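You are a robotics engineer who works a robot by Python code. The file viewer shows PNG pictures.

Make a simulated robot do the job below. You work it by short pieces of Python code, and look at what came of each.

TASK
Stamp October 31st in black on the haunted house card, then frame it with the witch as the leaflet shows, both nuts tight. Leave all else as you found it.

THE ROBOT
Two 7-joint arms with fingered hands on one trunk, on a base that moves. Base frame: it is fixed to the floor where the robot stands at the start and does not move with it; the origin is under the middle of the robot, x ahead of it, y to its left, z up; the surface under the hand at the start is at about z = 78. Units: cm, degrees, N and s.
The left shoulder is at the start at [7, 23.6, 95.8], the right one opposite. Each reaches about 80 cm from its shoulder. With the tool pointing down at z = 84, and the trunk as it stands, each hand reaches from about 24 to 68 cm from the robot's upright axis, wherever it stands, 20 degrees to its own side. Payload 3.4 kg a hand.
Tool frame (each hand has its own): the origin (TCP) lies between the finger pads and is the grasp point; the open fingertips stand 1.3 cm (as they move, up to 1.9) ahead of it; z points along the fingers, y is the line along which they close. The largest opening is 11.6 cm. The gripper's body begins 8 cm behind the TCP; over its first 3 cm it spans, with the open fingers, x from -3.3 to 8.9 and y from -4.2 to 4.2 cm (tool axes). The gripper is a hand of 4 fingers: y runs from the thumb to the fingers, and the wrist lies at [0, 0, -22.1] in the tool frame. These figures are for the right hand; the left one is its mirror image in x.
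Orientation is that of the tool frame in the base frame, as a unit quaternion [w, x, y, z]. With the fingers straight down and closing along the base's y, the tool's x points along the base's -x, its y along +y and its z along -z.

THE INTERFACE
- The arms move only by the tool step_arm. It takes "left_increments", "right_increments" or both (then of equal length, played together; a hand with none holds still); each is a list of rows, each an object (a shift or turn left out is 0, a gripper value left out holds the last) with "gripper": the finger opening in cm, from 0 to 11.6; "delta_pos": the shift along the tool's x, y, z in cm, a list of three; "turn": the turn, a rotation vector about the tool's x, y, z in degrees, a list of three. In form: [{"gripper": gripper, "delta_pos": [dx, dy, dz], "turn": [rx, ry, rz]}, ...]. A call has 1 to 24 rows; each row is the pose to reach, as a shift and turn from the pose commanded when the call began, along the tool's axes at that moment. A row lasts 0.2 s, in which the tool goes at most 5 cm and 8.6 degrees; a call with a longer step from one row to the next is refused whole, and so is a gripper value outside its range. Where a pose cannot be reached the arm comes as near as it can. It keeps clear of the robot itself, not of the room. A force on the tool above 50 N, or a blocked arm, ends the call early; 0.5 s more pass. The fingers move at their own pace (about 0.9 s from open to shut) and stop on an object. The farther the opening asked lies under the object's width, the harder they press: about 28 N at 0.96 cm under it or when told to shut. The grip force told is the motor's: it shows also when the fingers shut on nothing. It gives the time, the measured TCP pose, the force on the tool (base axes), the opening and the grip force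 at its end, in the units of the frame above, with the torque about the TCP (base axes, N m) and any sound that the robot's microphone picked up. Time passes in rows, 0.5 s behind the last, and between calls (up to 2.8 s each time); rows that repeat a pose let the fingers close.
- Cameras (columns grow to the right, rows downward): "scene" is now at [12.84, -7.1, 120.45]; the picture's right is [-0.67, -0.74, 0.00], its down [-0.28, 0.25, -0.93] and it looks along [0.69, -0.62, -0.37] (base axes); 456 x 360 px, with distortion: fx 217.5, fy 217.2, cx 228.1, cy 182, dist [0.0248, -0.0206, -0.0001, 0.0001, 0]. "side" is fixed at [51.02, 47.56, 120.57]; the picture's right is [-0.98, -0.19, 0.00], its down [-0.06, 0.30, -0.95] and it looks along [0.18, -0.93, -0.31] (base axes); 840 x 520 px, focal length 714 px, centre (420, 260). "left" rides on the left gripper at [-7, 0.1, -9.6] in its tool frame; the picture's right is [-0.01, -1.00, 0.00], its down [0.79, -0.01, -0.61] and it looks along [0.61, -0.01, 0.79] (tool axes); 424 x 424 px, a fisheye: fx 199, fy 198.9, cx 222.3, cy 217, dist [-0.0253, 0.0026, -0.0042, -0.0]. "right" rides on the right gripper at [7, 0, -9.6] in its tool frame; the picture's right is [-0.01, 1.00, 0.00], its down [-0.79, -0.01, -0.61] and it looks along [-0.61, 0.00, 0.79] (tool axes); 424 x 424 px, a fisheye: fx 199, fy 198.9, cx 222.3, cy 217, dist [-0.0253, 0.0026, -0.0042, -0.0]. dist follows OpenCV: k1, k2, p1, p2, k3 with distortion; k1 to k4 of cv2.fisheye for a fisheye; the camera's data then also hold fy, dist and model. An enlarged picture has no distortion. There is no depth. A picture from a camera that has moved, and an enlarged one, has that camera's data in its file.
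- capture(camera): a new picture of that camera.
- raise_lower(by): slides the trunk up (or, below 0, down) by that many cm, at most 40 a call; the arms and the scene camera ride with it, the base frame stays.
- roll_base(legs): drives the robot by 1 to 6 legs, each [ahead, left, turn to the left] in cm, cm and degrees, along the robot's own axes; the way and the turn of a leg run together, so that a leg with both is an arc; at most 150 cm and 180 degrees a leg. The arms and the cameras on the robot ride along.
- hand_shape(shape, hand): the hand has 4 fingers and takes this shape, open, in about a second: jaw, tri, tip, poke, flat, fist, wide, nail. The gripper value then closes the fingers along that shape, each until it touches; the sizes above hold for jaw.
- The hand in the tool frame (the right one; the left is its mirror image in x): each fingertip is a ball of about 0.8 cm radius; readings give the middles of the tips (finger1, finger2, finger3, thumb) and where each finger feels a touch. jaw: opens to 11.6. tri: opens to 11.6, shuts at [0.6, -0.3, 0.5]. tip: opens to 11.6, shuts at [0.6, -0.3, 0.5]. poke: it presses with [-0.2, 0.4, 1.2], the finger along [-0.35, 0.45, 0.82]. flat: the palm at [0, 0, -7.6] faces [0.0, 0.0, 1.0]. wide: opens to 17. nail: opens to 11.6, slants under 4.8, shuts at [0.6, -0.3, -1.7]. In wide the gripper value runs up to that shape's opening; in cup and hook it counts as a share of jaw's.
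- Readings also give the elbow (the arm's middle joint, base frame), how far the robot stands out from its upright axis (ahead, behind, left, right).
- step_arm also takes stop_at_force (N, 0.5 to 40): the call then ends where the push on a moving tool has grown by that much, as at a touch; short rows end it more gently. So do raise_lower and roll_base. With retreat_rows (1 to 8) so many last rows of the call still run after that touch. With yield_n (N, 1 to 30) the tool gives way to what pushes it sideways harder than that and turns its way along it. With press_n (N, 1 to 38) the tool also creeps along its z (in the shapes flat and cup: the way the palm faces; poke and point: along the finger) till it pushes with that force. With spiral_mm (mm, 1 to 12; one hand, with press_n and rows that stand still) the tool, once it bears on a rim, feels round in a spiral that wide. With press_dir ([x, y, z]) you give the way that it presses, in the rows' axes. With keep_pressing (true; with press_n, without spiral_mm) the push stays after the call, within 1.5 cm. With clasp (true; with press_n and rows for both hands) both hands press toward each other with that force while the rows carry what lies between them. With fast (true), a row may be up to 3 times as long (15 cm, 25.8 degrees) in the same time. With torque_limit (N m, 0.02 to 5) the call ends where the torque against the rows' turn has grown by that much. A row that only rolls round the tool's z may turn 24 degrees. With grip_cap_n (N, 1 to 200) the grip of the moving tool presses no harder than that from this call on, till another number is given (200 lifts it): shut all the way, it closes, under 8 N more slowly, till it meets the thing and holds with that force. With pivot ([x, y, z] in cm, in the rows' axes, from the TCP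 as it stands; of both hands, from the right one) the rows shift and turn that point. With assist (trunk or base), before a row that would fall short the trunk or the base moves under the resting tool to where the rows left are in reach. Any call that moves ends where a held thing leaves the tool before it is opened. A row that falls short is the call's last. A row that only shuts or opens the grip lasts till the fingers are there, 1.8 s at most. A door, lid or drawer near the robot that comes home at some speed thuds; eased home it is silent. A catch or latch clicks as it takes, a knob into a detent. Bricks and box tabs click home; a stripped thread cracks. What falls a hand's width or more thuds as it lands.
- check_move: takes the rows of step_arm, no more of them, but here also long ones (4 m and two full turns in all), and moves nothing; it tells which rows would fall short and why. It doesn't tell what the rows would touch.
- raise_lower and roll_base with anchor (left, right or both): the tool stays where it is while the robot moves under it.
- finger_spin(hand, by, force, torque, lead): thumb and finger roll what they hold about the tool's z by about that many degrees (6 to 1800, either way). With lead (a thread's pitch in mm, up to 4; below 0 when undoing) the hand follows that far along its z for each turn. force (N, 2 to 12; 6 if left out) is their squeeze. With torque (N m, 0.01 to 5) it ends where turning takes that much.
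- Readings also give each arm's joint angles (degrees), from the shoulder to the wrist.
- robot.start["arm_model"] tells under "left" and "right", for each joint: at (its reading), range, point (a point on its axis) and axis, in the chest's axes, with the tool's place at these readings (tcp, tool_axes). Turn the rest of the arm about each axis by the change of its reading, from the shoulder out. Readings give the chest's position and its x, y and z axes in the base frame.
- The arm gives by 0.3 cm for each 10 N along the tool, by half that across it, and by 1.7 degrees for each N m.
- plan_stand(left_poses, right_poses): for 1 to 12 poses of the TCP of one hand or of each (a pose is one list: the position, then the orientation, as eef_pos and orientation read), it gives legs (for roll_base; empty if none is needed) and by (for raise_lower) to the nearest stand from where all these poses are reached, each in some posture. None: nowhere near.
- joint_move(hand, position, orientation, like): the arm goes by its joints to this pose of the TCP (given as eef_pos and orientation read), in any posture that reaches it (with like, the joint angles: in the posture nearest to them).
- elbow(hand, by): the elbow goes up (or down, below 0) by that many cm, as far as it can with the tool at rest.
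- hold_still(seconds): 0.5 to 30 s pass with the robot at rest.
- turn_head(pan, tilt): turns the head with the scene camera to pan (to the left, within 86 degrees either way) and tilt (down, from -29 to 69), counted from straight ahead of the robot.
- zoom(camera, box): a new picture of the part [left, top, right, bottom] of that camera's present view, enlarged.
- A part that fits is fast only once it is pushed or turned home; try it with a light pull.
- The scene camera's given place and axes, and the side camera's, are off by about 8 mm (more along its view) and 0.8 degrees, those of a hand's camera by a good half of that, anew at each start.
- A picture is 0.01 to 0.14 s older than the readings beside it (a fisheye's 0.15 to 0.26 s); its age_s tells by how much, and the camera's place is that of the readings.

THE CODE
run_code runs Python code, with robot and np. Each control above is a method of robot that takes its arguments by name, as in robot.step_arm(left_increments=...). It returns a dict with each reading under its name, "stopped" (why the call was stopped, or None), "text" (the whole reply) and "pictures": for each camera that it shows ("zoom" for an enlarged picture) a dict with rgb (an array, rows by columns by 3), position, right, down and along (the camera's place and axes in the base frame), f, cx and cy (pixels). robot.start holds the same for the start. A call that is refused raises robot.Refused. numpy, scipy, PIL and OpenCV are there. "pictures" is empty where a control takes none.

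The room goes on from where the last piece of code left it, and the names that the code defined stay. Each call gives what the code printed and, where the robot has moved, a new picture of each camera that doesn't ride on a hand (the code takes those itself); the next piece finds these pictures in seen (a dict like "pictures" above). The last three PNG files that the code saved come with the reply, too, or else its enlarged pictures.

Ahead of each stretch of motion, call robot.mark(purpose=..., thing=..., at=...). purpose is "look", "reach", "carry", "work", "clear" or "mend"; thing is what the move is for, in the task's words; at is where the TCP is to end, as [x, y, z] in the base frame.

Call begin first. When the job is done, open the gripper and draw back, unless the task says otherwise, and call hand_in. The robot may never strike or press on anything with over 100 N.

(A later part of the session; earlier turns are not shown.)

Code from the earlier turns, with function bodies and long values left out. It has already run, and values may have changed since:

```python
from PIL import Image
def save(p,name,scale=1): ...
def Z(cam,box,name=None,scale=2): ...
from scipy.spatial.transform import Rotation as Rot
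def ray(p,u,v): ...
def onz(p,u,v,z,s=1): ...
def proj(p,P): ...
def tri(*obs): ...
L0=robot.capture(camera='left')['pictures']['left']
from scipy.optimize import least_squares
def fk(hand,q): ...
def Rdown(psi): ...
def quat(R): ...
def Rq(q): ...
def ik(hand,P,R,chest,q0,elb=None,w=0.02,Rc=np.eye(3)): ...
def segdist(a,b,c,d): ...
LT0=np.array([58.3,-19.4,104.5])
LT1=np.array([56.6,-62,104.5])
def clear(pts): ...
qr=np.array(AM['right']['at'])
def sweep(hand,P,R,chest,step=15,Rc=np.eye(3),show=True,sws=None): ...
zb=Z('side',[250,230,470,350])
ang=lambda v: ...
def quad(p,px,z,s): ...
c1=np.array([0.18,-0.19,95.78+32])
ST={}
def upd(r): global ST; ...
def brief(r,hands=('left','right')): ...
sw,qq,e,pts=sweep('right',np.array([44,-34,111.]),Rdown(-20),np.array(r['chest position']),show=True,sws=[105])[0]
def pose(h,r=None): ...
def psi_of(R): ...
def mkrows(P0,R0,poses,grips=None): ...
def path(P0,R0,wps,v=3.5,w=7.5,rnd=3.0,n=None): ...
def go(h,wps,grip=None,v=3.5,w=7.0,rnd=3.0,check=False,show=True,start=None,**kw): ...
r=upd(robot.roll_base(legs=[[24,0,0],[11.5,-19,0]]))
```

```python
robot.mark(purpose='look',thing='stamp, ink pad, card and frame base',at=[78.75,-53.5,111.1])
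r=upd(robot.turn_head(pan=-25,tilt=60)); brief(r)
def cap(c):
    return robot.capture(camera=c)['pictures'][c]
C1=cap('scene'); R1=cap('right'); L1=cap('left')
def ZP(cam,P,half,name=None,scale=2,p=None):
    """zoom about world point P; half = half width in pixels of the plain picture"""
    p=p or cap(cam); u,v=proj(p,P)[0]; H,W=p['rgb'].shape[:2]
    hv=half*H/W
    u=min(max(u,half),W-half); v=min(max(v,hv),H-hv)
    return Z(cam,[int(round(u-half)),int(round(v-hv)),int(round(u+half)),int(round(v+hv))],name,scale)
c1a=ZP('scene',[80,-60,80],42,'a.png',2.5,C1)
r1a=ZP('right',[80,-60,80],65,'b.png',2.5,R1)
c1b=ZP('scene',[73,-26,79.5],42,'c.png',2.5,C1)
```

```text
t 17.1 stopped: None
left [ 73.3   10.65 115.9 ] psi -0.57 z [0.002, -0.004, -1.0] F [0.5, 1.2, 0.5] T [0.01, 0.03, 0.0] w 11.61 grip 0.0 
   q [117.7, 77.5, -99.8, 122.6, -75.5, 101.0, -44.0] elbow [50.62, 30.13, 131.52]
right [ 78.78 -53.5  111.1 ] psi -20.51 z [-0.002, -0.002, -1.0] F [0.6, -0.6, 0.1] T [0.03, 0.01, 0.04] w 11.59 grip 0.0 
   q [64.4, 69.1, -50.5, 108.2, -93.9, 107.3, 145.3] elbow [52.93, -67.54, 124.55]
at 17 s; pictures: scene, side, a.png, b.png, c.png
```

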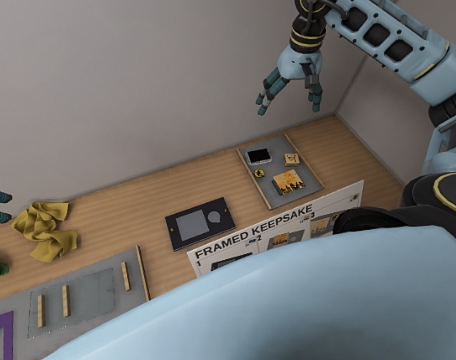

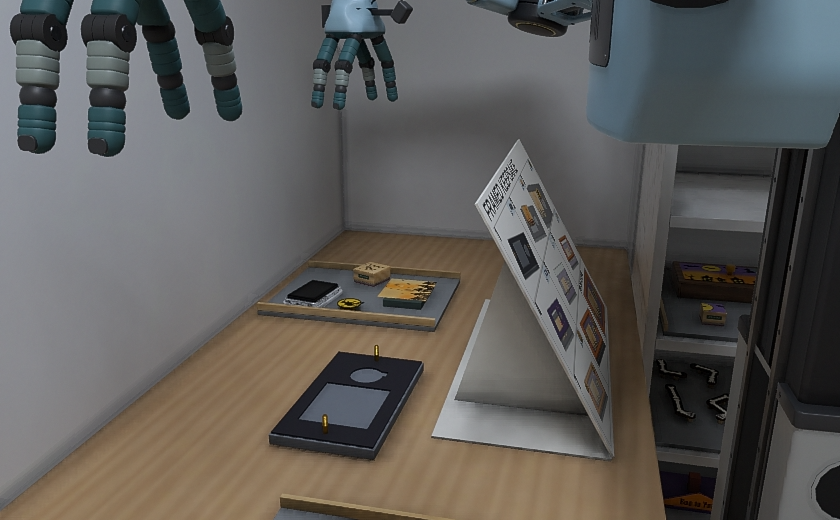

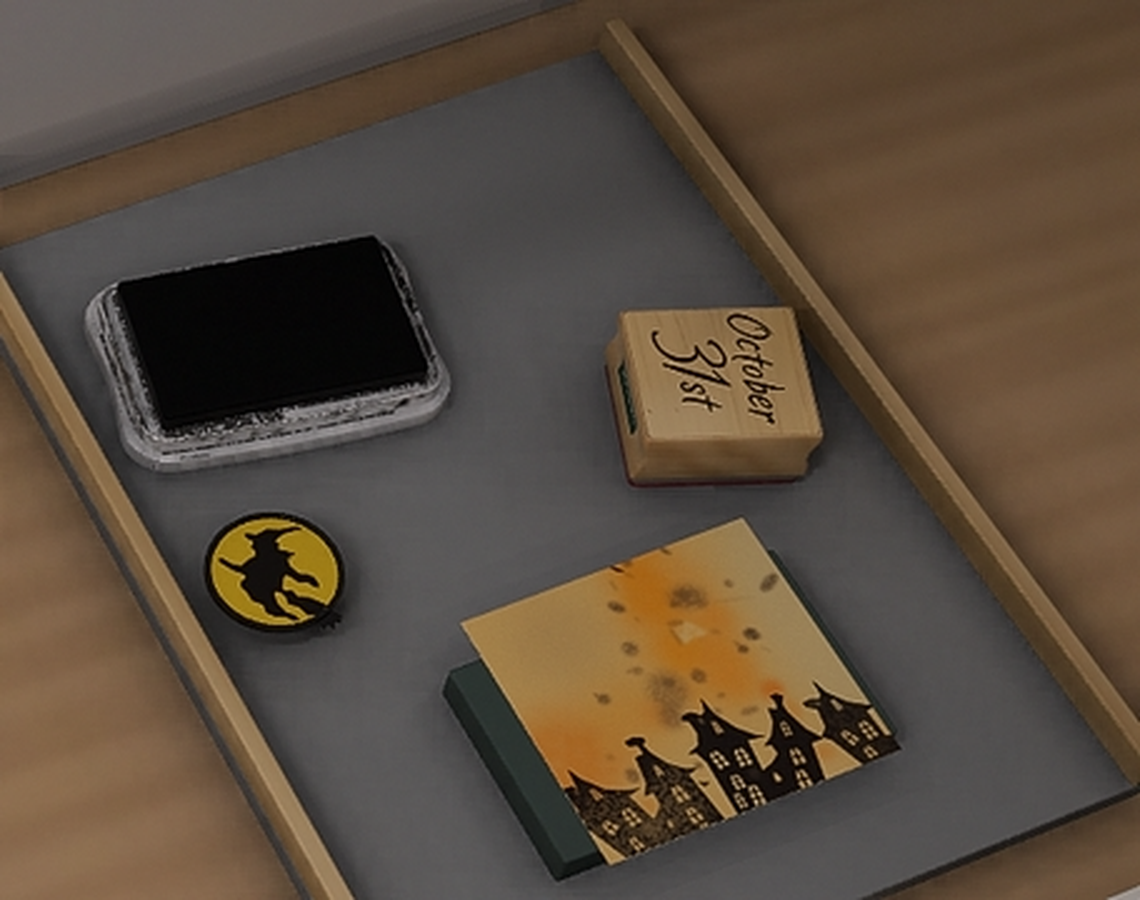

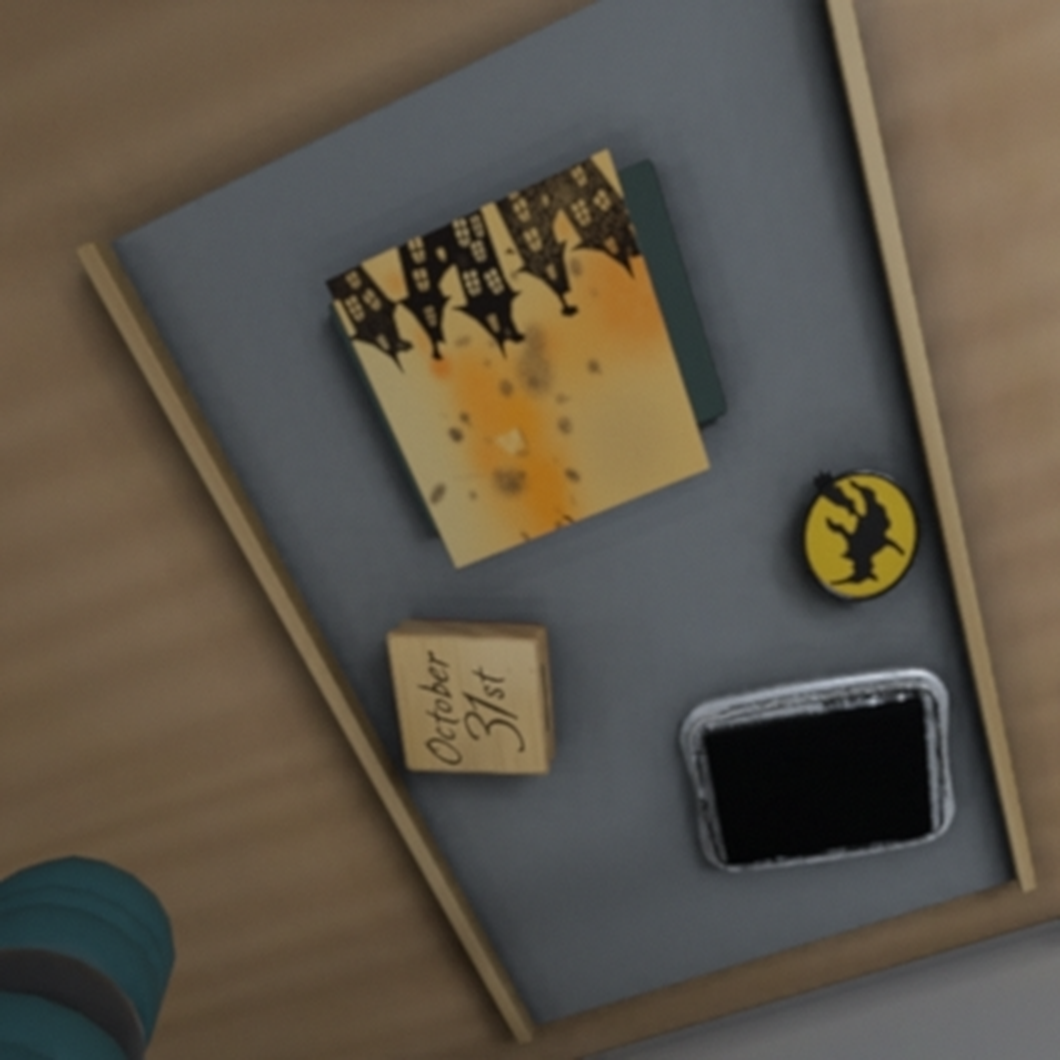

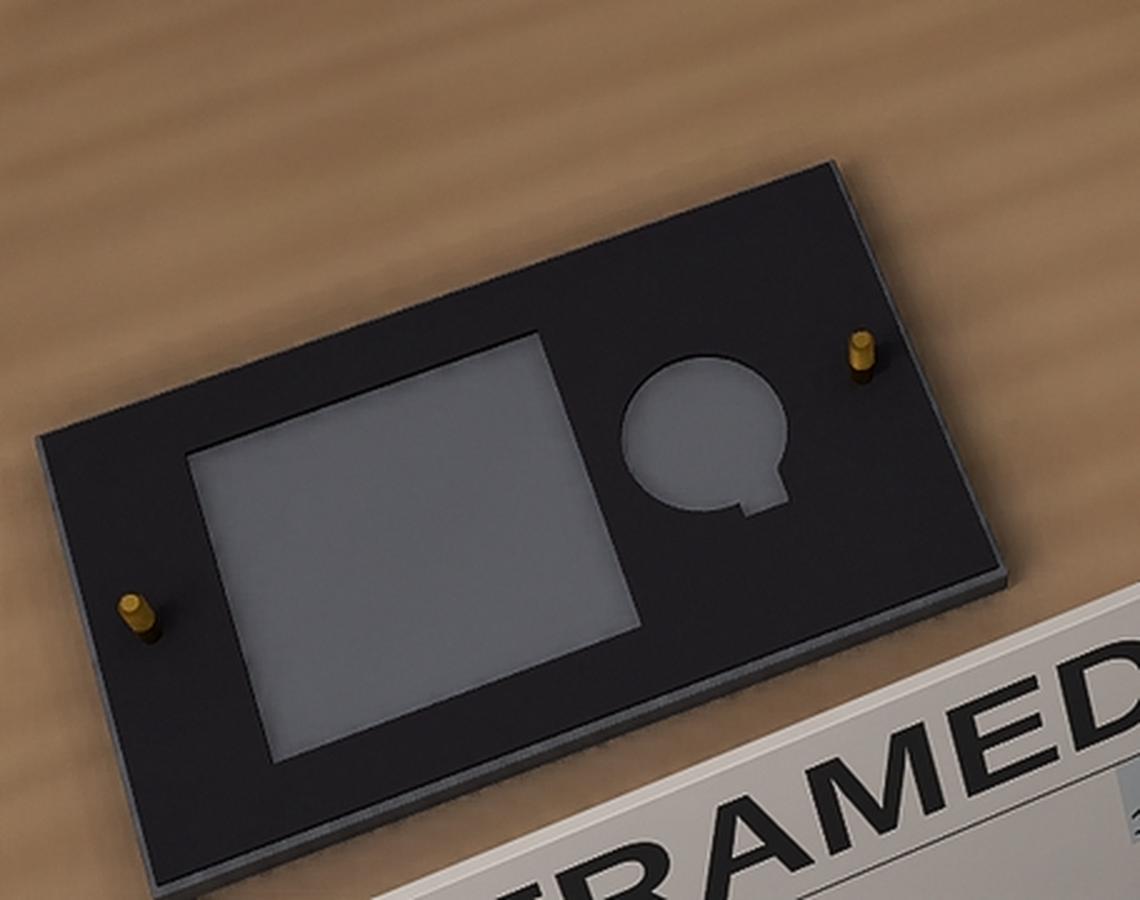

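```python
save(L1,'a.png',2)
l1a=ZP('left',[73,-26,79.5],42,'b.png',2.5,L1)
l1b=ZP('left',[57,17,80],105,'c.png',3,L1)
```

```text
at 17 s; pictures: a.png, b.png, c.png
```

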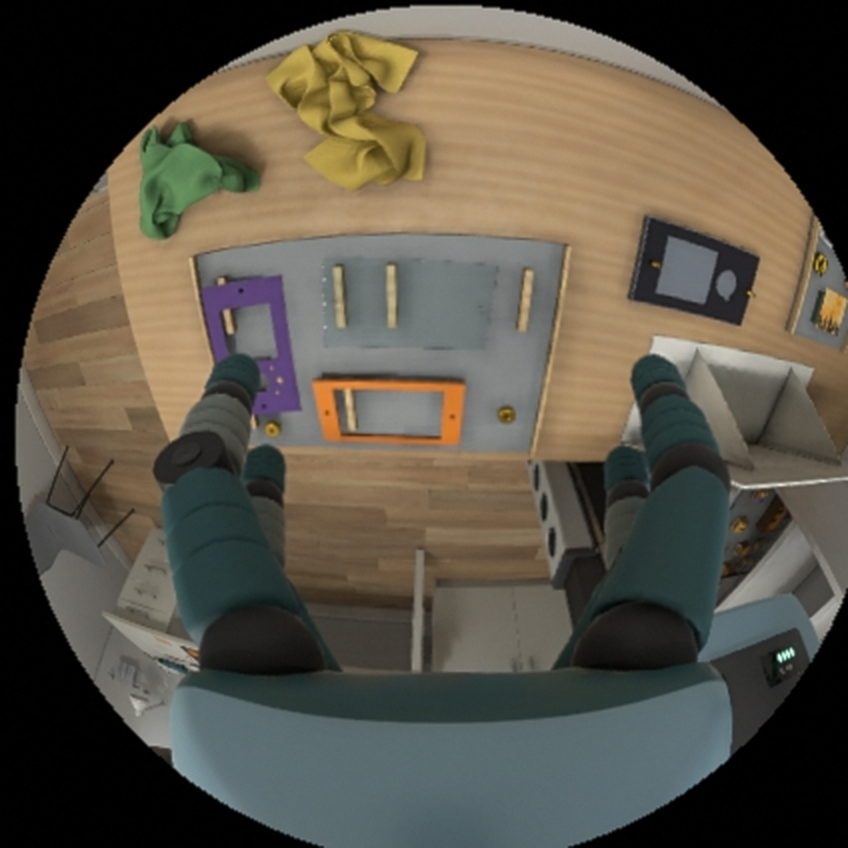

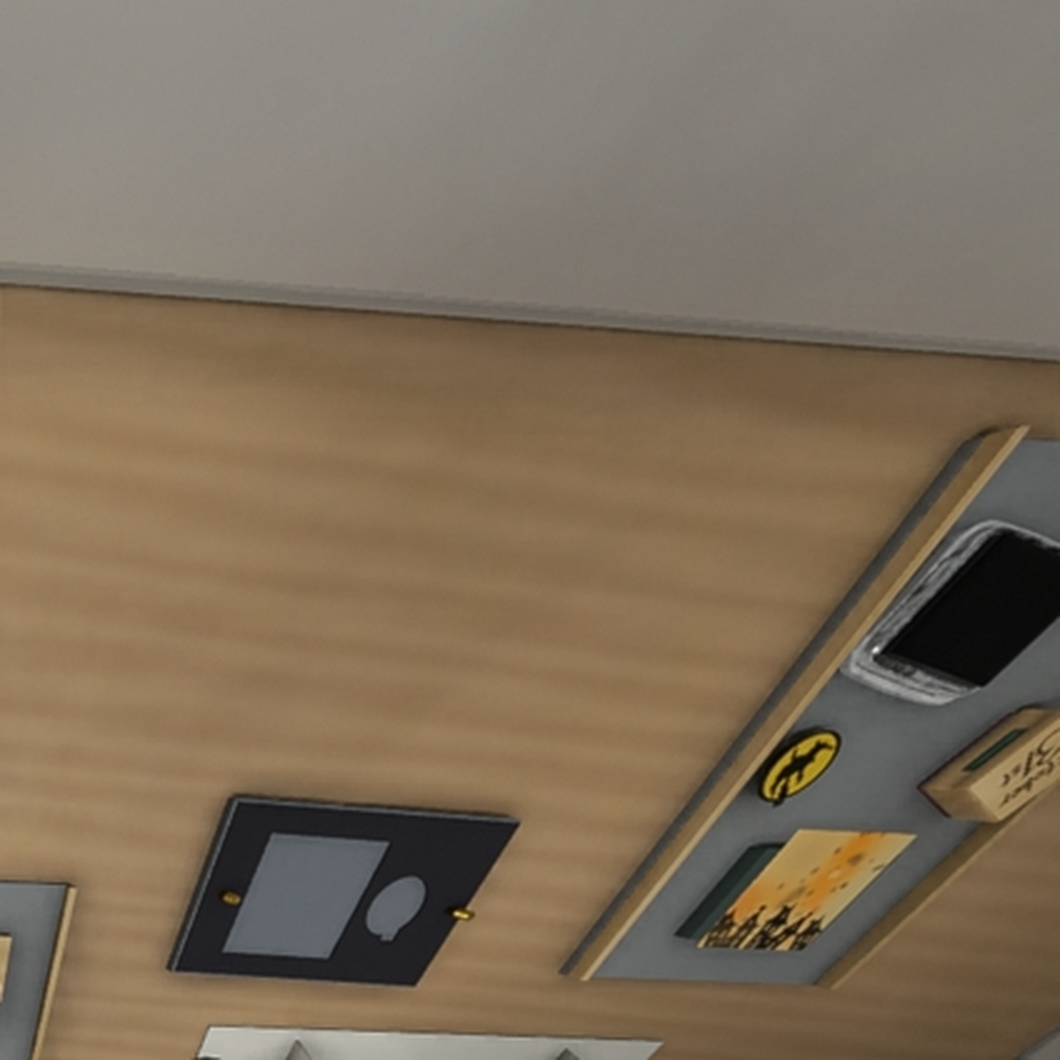

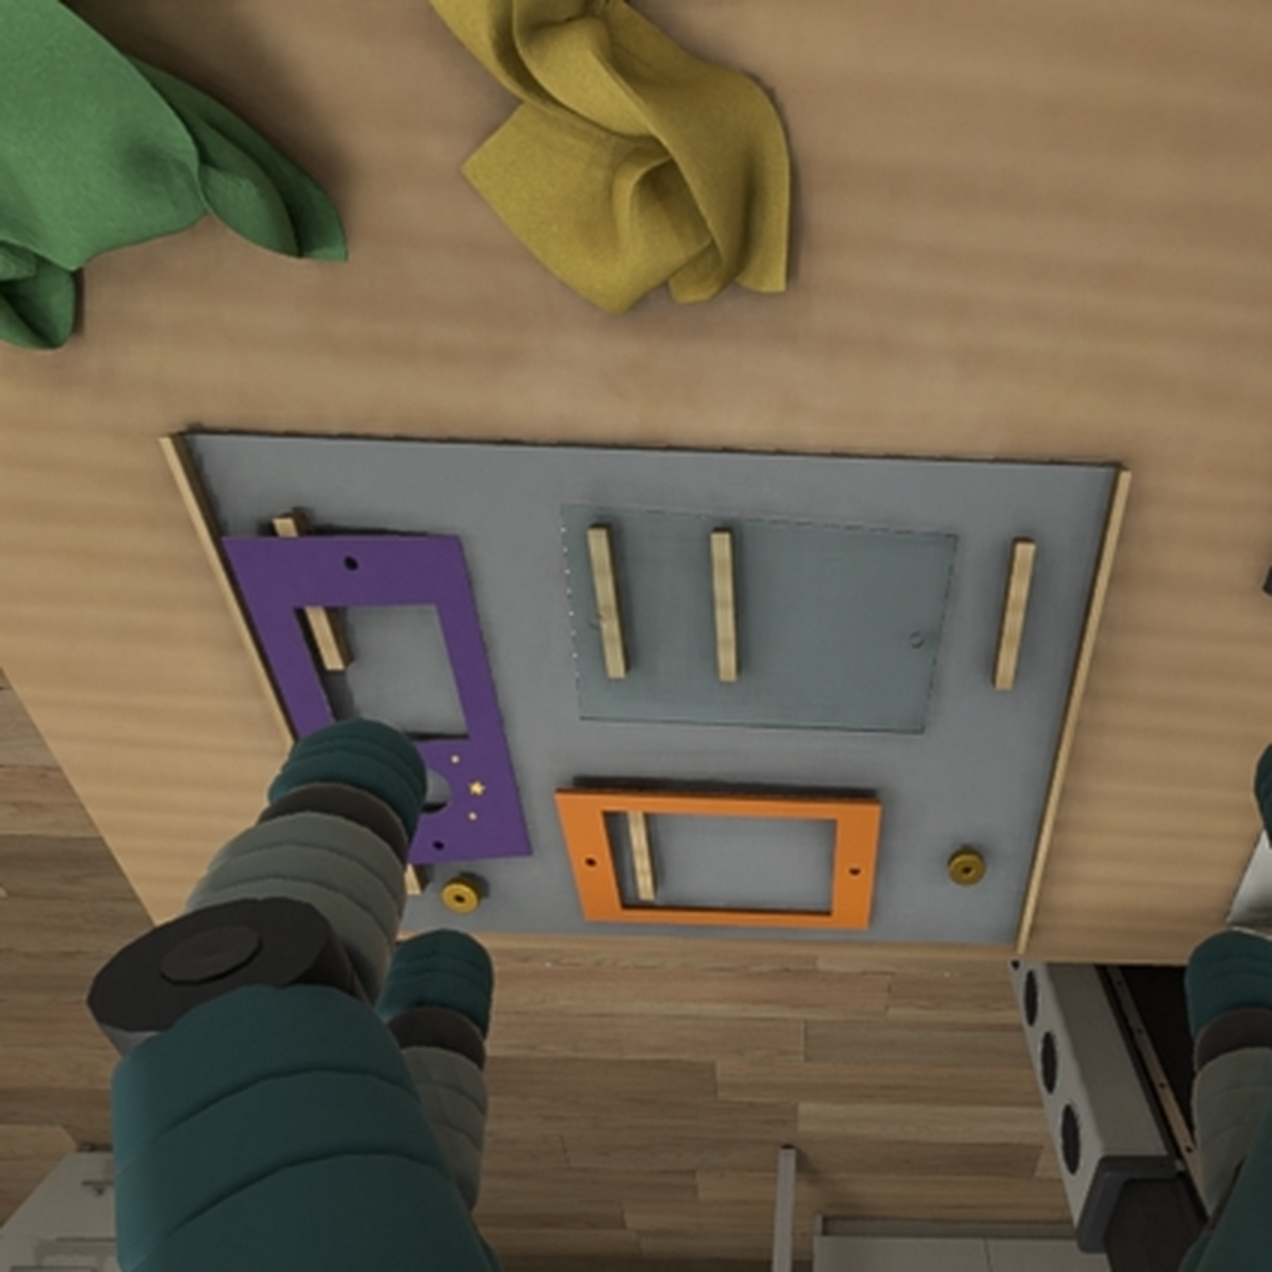

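```python
zs=Z('side',[260,330,460,470])
OBS=[]   # (camera, view id, picture, name, u, v, sigma px)
def add(cam,vid,p,s,sig=0.7,**pts):
    meta={k:v for k,v in p.items() if k!='rgb'}
    for n,(u,v) in pts.items(): OBS.append((cam,vid,meta,n,(u+.5)/s-.5,(v+.5)/s-.5,sig))
add('side','S',zb,1.5,1.2,S1=(591,270),S2=(708,294),S3=(805,254),S4=(690,229),P1=(214,421),P2=(372,445),P3=(504,354),P4=(356,331),K1=(729,429),K2=(1007,452),K3=(1070,345),K4=(809,324))
add('scene','C1',c1a,2.5,S1=(620,311),S2=(647,440),S3=(823,435),S4=(794,306),P1=(117,283),P2=(163,421),P3=(427,372),P4=(376,236),K1=(460,623),K2=(611,866),K3=(901,748),K4=(742,518))
add('right','R1',r1a,2.5,S1=(546,774),S2=(530,638),S3=(387,632),S4=(408,771),P1=(930,833),P2=(921,698),P3=(704,733),P4=(727,865),K1=(710,467),K2=(607,149),K3=(326,281),K4=(457,568))
add('left','L1',l1a,2.5,K1=(797,829),K2=(696,946),K3=(802,951),K4=(917,834),B1=(234,799),B2=(172,968),B3=(415,986),B4=(518,822),Q1=(271,833),Q2=(223,952),Q3=(330,958),Q4=(389,841))
add('scene','C1',c1b,2.5,B1=(42,436),B2=(160,888),B3=(1000,567),B4=(831,161),T1=(131,603),T2=(861,338),Q1=(185,453),Q2=(273,763),Q3=(641,624),Q4=(538,330))
add('side','S',zs,1.5,1.2,B1=(132,567),B2=(703,654),B3=(975,175),B4=(511,120),T1=(434,470),T2=(722,84),Q1=(281,495),Q2=(671,550),Q3=(801,335),Q4=(449,289))
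add('left','L1',l1b,3,F1=(881,803),F2=(867,928),F3=(586,920),F4=(555,792),FH1=(854,871),FH2=(590,862),N1=(965,869),N2=(459,898),M1=(530,855),G1=(957,536),G2=(923,732),G3=(581,718))
add('left','L0',L0,2,.5,F1=(314,204),F2=(324,322),F3=(157,334),F4=(129,238),FH1=(303,268),FH2=(149,287),N1=(391,262),N2=(102,324),M1=(129,290),G1=(363,37),G2=(348,152),G3=(137,182),B2=(584,75))
CAMS=['side','scene','right','left']; CAL={c:np.zeros(6) for c in CAMS}; PT={}; VC={}; KNOWN={}
def fix(p,cam,cal=None,vc=None):
    c=CAL[cam] if cal is None else cal
    A=np.stack([p['right'],p['down'],p['along']],1).astype(float); U,_,Vt=np.linalg.svd(A); A=U@Vt
    if vc is not None: c=c+vc
    B=A@Rot.from_rotvec(np.radians(c[3:])).as_matrix(); q=dict(p)
    q['position']=np.array(p['position'])+A@c[:3]; q['right'],q['down'],q['along']=B.T; return q
def BA(show=True,flat=()):
    names=sorted({o[3] for o in OBS}); names=[n for n in names if n in KNOWN or len({o[1] for o in OBS if o[3]==n})>1]
    free=[n for n in names if n not in KNOWN]
    obs=[o for o in OBS if o[3] in names]; views=sorted({o[1] for o in obs if o[0]!='side'})
    X0=[PT[n] if n in PT else tri(*[(o[2],o[4],o[5]) for o in obs if o[3]==n])[0] for n in free]
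    groups={}
    for o in obs: groups.setdefault(id(o[2]),[]).append(o)
    G=[(g[0][0],g[0][1],g[0][2],[o[3] for o in g],np.array([[o[4],o[5]] for o in g]),np.array([o[6] for o in g])) for g in groups.values()]
    nv=len(views)
    def un(x): return {c:x[6*i:6*i+6] for i,c in enumerate(CAMS)},{v:x[24+6*i:30+6*i] for i,v in enumerate(views)},{**KNOWN,**dict(zip(free,x[24+6*nv:].reshape(-1,3)))}
    def f(x):
        cal,vc,P=un(x); e=[]
        for cam,vid,p,ns,uv,sg in G:
            e.append(((proj(fix(p,cam,cal[cam],vc.get(vid)),[P[n] for n in ns])-uv)/sg[:,None]).ravel())
        for c in CAMS:
            k=1 if c in('side','scene') else .55
            e.append(cal[c]/(k*np.array([.5,.5,.8,.5,.5,.5])))
        for v in views: e.append(vc[v]/np.array([.03,.03,.03,.07,.07,.07]))
        for fl in flat:
            z=np.array([P[n][2] for n in fl]); e.append((z-z.mean())/.02)
        return np.concatenate(e)
    x0=np.concatenate([CAL[c] for c in CAMS]+[VC.get(v,np.zeros(6)) for v in views]+X0)
    s=least_squares(f,x0,loss='soft_l1',f_scale=2.5); cal,vc,P=un(s.x)
    CAL.update(cal); VC.update(vc); PT.update(P)
    sd=np.sqrt(np.diag(np.linalg.inv(s.jac.T@s.jac))); sc,_,sp=un(sd)
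    print('rms',np.sqrt(np.mean(s.fun**2)).round(2))
    for c in CAMS: print(c,CAL[c],'+-',sc[c])
    for cam,vid,p,ns,uv,sg in G:
        e=proj(fix(p,cam,cal[cam],vc.get(vid)),[P[n] for n in ns])-uv
        for n,ee,g in zip(ns,e,sg):
            if np.linalg.norm(ee)>3*g: print('  off',vid,n,ee)
    if show:
        for n in free:
            if show is True or n[0] in show: print(n,P[n],'+-',sp[n])
FL=[['K1','K2','K3','K4'],['B1','B2','B3','B4','Q1','Q2','Q3','Q4'],['S1','S2','S3','S4'],['P1','P2','P3','P4']]
BA(flat=FL)
def rect(*ns):
    P=np.array([PT[n] for n in ns]); print(ns[0],'mid',P.mean(0),[(round(float(np.linalg.norm(P[(i+1)%4]-P[i])),2),round(float(ang(P[(i+1)%4]-P[i])),1)) for i in range(4)])
for k in 'SPKBQF': rect(*[k+str(i) for i in (1,2,3,4)])
```

```text
rms 0.48
side [ 0.13  0.32 -0.7  -0.24  0.26 -0.21] +- [0.28 0.3  0.41 0.13 0.15 0.16]
scene [ 0.12  0.41 -1.04  0.12 -0.16 -0.41] +- [0.33 0.34 0.33 0.24 0.25 0.15]
right [-0.04  0.12  0.47 -0.1  -0.01  0.04] +- [0.24 0.23 0.28 0.25 0.24 0.19]
left [ 0.02  0.02 -0.28  0.34 -0.27 -0.04] +- [0.22 0.23 0.28 0.19 0.16 0.17]
B1 [ 78.46 -14.36  79.28] +- [0.23 0.21 0.3 ]
B2 [ 66.99 -13.6   79.28] +- [0.23 0.21 0.3 ]
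B3 [ 65.66 -34.02  79.29] +- [0.23 0.22 0.3 ]
B4 [ 77.09 -34.81  79.28] +- [0.24 0.23 0.3 ]
F1 [54.51  7.95 80.55] +- [0.25 0.25 0.4 ]
F2 [43.39  8.56 79.22] +- [0.3  0.26 0.49]
F3 [43.97 29.13 78.98] +- [0.32 0.34 0.46]
F4 [55.58 28.37 80.86] +- [0.28 0.3  0.41]
FH1 [48.92  9.62 80.02] +- [0.27 0.26 0.44]
FH2 [49.73 27.51 80.06] +- [0.29 0.31 0.43]
G1 [69.97  4.18 78.88] +- [0.25 0.24 0.36]
G2 [58.74  5.34 79.09] +- [0.25 0.24 0.39]
G3 [60.89 25.49 81.71] +- [0.27 0.28 0.39]
K1 [ 76.62 -54.35  79.74] +- [0.25 0.28 0.32]
K2 [ 68.75 -54.09  79.74] +- [0.25 0.28 0.32]
K3 [ 68.45 -62.81  79.75] +- [0.26 0.31 0.32]
K4 [ 76.3  -63.11  79.74] +- [0.26 0.32 0.32]
M1 [49.77 31.81 79.06] +- [0.3  0.33 0.45]
N1 [48.84  1.97 79.68] +- [0.26 0.24 0.47]
N2 [46.92 37.1  80.17] +- [0.32 0.36 0.46]
P1 [ 90.36 -51.19  80.15] +- [0.27 0.28 0.32]
P2 [ 85.53 -50.15  80.16] +- [0.26 0.28 0.32]
P3 [ 83.98 -57.6   80.16] +- [0.26 0.3  0.32]
P4 [ 88.8  -58.73  80.16] +- [0.27 0.31 0.32]
Q1 [ 76.56 -17.4   79.29] +- [0.23 0.21 0.3 ]
Q2 [ 68.5  -16.89  79.29] +- [0.23 0.21 0.3 ]
Q3 [ 67.95 -25.77  79.29] +- [0.23 0.21 0.3 ]
Q4 [ 75.94 -26.31  79.29] +- [0.23 0.22 0.3 ]
S1 [ 83.02 -63.16  80.98] +- [0.27 0.32 0.33]
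S2 [ 78.94 -61.49  80.99] +- [0.26 0.31 0.33]
S3 [ 77.06 -65.85  80.98] +- [0.26 0.33 0.33]
S4 [ 81.14 -67.65  80.98] +- [0.27 0.34 0.33]
T1 [ 72.64 -15.29  81.51] +- [0.23 0.21 0.3 ]
T2 [ 71.47 -33.1   81.5 ] +- [0.23 0.22 0.3 ]
S1 mid [ 80.04 -64.54  80.98] [(4.41, 157.7), (4.75, -113.4), (4.46, -23.8), (4.87, 67.3)]
P1 mid [ 87.17 -54.42  80.16] [(4.94, 167.8), (7.62, -101.8), (4.95, -13.1), (7.7, 78.3)]
K1 mid [ 72.53 -58.59  79.74] [(7.87, 178.1), (8.72, -92.0), (7.86, -2.1), (8.76, 87.9)]
B1 mid [ 72.05 -24.2   79.28] [(11.49, 176.2), (20.46, -93.7), (11.46, -3.9), (20.49, 86.2)]
Q1 mid [ 72.24 -21.6   79.29] [(8.08, 176.3), (8.9, -93.5), (8.0, -3.9), (8.93, 86.0)]
F1 mid [49.36 18.5  79.9 ] [(11.23, 176.9), (20.57, 88.4), (11.79, -3.7), (20.45, -93.0)]
at 17 s; pictures: 044_zoom.png
```

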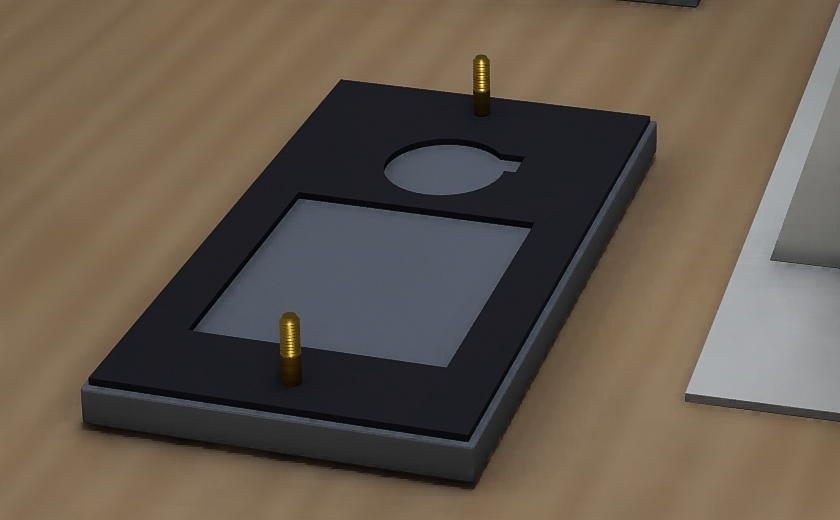

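```python
from PIL import ImageDraw
def tips(h,r=None):
    r=r or ST; P,R=pose(h,r); return P+np.array(r[h+'_fingertips'])@R.T
def over(p,cam,name,scale,pts=(),balls=(),polys=(),rad=0.8,vid=None,crop=None):
    q=fix(p,cam,vc=VC.get(vid)); im=Image.fromarray(np.array(p['rgb']).astype(np.uint8)); im=im.resize((int(im.width*scale),int(im.height*scale)),Image.LANCZOS); d=ImageDraw.Draw(im)
    S=lambda P:(proj(q,P)+.5)*scale-.5
    for P in pts:
        u,v=S(P)[0]; d.line([u-5,v,u+5,v],fill='red'); d.line([u,v-5,u,v+5],fill='red')
    for P in balls:
        w=np.array(P)-q['position']; w/=np.linalg.norm(w); a=np.cross(w,[.3,.5,.8]); a/=np.linalg.norm(a); b=np.cross(w,a)
        t=np.linspace(0,2*np.pi,40)[:,None]; d.line([tuple(x) for x in S(P+rad*(a*np.cos(t)+b*np.sin(t)))],fill='red')
        u,v=S(P)[0]; d.line([u-3,v,u+3,v],fill='red'); d.line([u,v-3,u,v+3],fill='red')
    for i,pl in enumerate(polys):
        pl=np.array(pl); pl=np.vstack([pl,pl[:1]]); pl=np.vstack([np.linspace(pl[j],pl[j+1],8) for j in range(len(pl)-1)])
        d.line([tuple(x) for x in S(pl)],fill=['lime','cyan','red','yellow'][i%4])
    if crop: im=im.crop(crop)
    im.save(name)
tp=tips('right'); print(tp)
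fs=ZP('side',tp.mean(0),70); over(fs,'side','a.png',1.5,balls=tp)
fc=ZP('scene',tp.mean(0),42); over(fc,'scene','b.png',2.5,balls=tp)
fr=Z('right',[90,130,370,300]); over(fr,'right','c.png',3,balls=tp)
```

```text
[[ 79.26 -46.65 110.62]
 [ 82.87 -48.01 110.6 ]
 [ 78.25 -60.33 110.54]
 [ 74.74 -59.08 110.61]]
at 17 s; pictures: a.png, b.png, c.png
```

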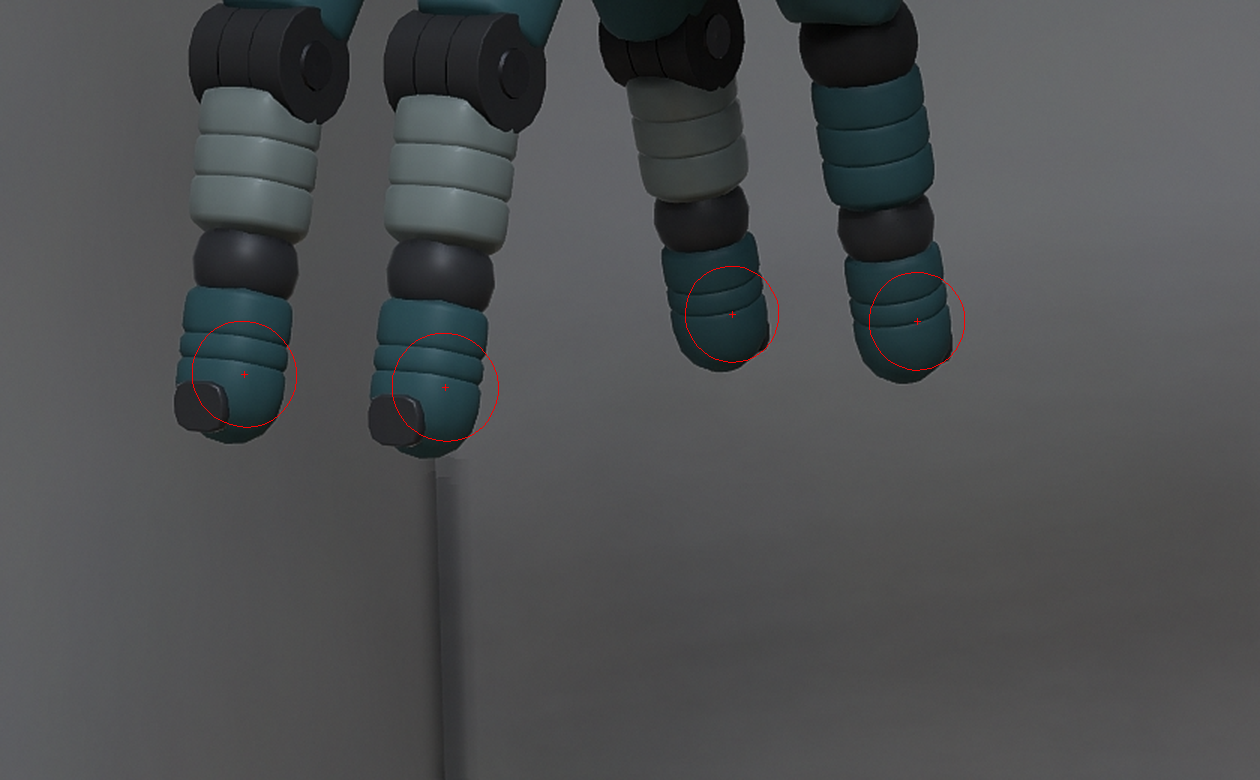

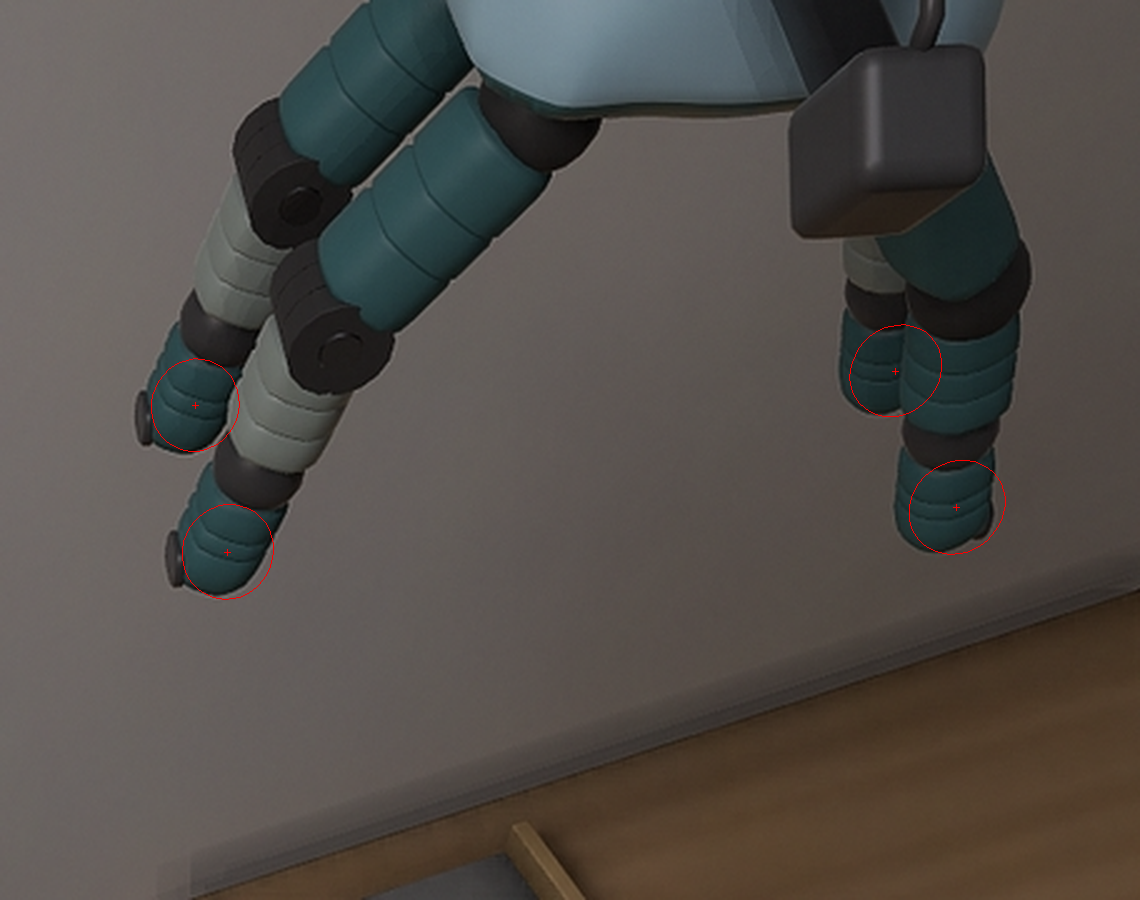

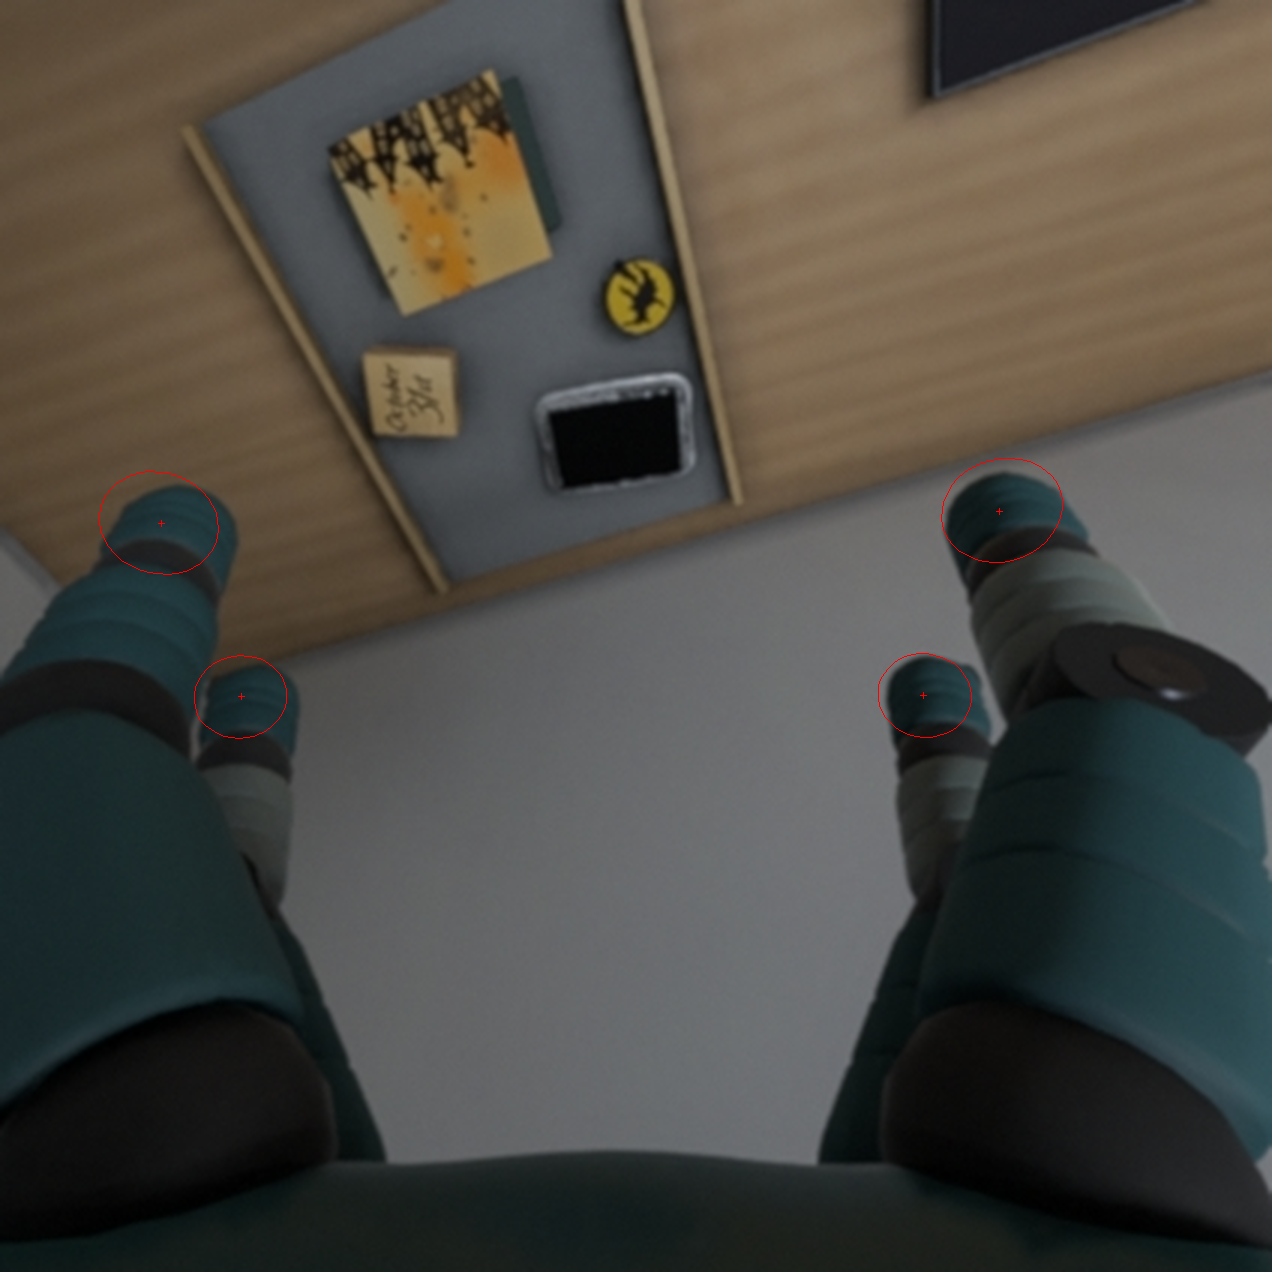

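```python
for i in range(4): KNOWN['r1t%d'%i]=tp[i]
add('side','S',fs,1.5,3,r1t0=(427,405),r1t1=(231,391),r1t2=(720,324),r1t3=(903,335))
add('scene','C1',fc,2.5,1.6,r1t0=(219,551),r1t1=(188,410),r1t2=(884,372),r1t3=(944,506))
add('right','R1',fr,3,1.5,r1t0=(1004,523),r1t1=(931,698),r1t2=(252,705),r1t3=(177,536))
BA(show='T',flat=FL)
for k in 'SPKBQ': rect(*[k+str(i) for i in (1,2,3,4)])
print('stamp bottom corner',tri((fix(zb,'side'),708,370,1.5),(fix(c1a,'scene'),629,486,2.5)))
Sm=np.mean([PT['S%d'%i] for i in (1,2,3,4)],0)
go('right',[([Sm[0],Sm[1],88],-23)],grip=7,check=True)
print(sweep('right',np.array([Sm[0],Sm[1],81.]),Rdown(-23),np.array(ST['chest position']),15) and '')
```

```text
rms 0.5
side [ 0.27  0.07 -0.82 -0.27  0.3  -0.16] +- [0.23 0.21 0.34 0.12 0.12 0.13]
scene [ 0.21  0.47 -1.24  0.13 -0.14 -0.35] +- [0.18 0.19 0.17 0.19 0.17 0.13]
right [-0.2  -0.03  0.3  -0.18  0.    0.12] +- [0.07 0.07 0.07 0.18 0.18 0.15]
left [ 0.09  0.17 -0.28  0.31 -0.28  0.02] +- [0.18 0.18 0.2  0.19 0.15 0.15]
T1 [ 72.47 -15.34  81.71] +- [0.11 0.13 0.13]
T2 [ 71.28 -33.14  81.71] +- [0.09 0.1  0.12]
S1 mid [ 79.8  -64.56  81.18] [(4.4, 157.7), (4.74, -113.5), (4.46, -23.8), (4.86, 67.2)]
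P1 mid [ 86.94 -54.47  80.35] [(4.94, 167.8), (7.6, -101.9), (4.94, -13.2), (7.69, 78.2)]
K1 mid [ 72.32 -58.62  79.93] [(7.86, 178.1), (8.71, -92.0), (7.84, -2.2), (8.75, 87.9)]
B1 mid [ 71.87 -24.24  79.48] [(11.5, 176.1), (20.45, -93.8), (11.46, -4.0), (20.48, 86.1)]
Q1 mid [ 72.06 -21.64  79.49] [(8.08, 176.3), (8.9, -93.6), (8.0, -3.9), (8.93, 85.9)]
stamp bottom corner (array([ 78.77, -61.52,  78.88]), [0.01, 0.01])
10 every row is in reach
right fingertips at the last pose, as now bent (base frame): [[80.7, -57.8, 87.4], [84.2, -59.3, 87.4], [79.0, -71.4, 87.4], [75.5, -70.0, 87.4]]
    30 [  91.   54. -146.   72.  -65.   39.  119.] 0.01 [ 60. -64. 126.] 16.6
    45 [  89.   56. -141.   72.  -69.   41.  120.] 0.0 [ 59. -64. 125.] 16.2
    60 [  75.   62. -117.   72.  -84.   49.  123.] 0.0 [ 56. -66. 123.] 14.3
    75 [ 55.  64. -87.  72. -96.  58. 123.] 0.0 [ 54. -66. 120.] 12.0
    90 [  35.   61.  -58.   72. -108.   66.  121.] 0.0 [ 52. -65. 116.] 9.4
    105 [  22.   55.  -36.   72. -119.   74.  117.] 0.0 [ 51. -64. 113.] 6.7
    120 [  16.   47.  -19.   72. -130.   80.  112.] 0.0 [ 50. -62. 110.] 4.0
    135 [  13.   38.   -5.   72. -142.   86.  106.] 0.0 [ 50. -59. 107.] 2.0
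at 17 s; pictures: scene, side
```

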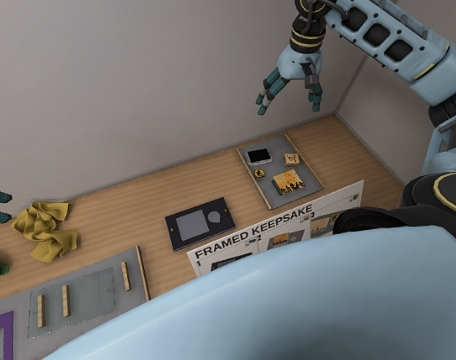

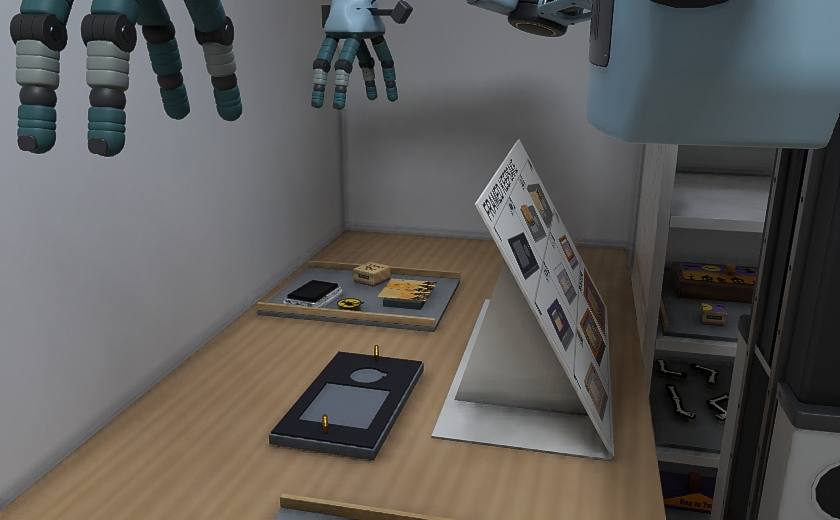

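```python
print('rim',tri((fix(c1a,'scene'),605,25,2.5),(fix(r1a,'right'),532,1040,2.5)), onz(fix(r1a,'right'),97,243,79.9,2.5))
robot.mark(purpose='reach',thing='October 31st stamp',at=[79.8,-64.56,80.9])
r=go('right',[([Sm[0],Sm[1],95],-23),([Sm[0],Sm[1],88],-23)],grip=6.6)
def arm_clear(h='right',r=None):
    r=r or ST; P,R=pose(h,r); W=P-R[:,2]*22.1; E=np.array(r[h+'_elbow'])
    return round(segdist(E,W,LT0-[.8,-.3,0],LT1-[.8,-.8,0]),1)
print('clear',arm_clear(), r['right_fingertips'])
R2=cap('right'); r2a=ZP('right',[78,-60,80],110,'a.png',3,R2)
```

```text
rim (array([ 93.15, -69.61,  79.63]), [0.07, 0.07]) [ 65.22 -68.3   79.9 ]
t 20.4 stopped: None
right [ 79.87 -64.5   87.86] psi -22.84 z [-0.002, 0.002, -1.0] F [0.1, 0.0, 0.4] T [-0.03, 0.01, 0.02] w 6.67 grip 0.0 
   q [41.9, 68.8, -59.9, 83.1, -104.1, 72.7, 124.2] elbow [50.83, -67.18, 119.71]
["right joints allow a turn about the tool's z of: [50.0, -290.0]"]
clear 13.8 [[1.88, 4.09, 0.57], [-1.9, 4.08, 0.58], [-1.88, -4.1, 0.5], [1.88, -4.09, 0.52]]
at 20 s; pictures: scene, side, a.png
```

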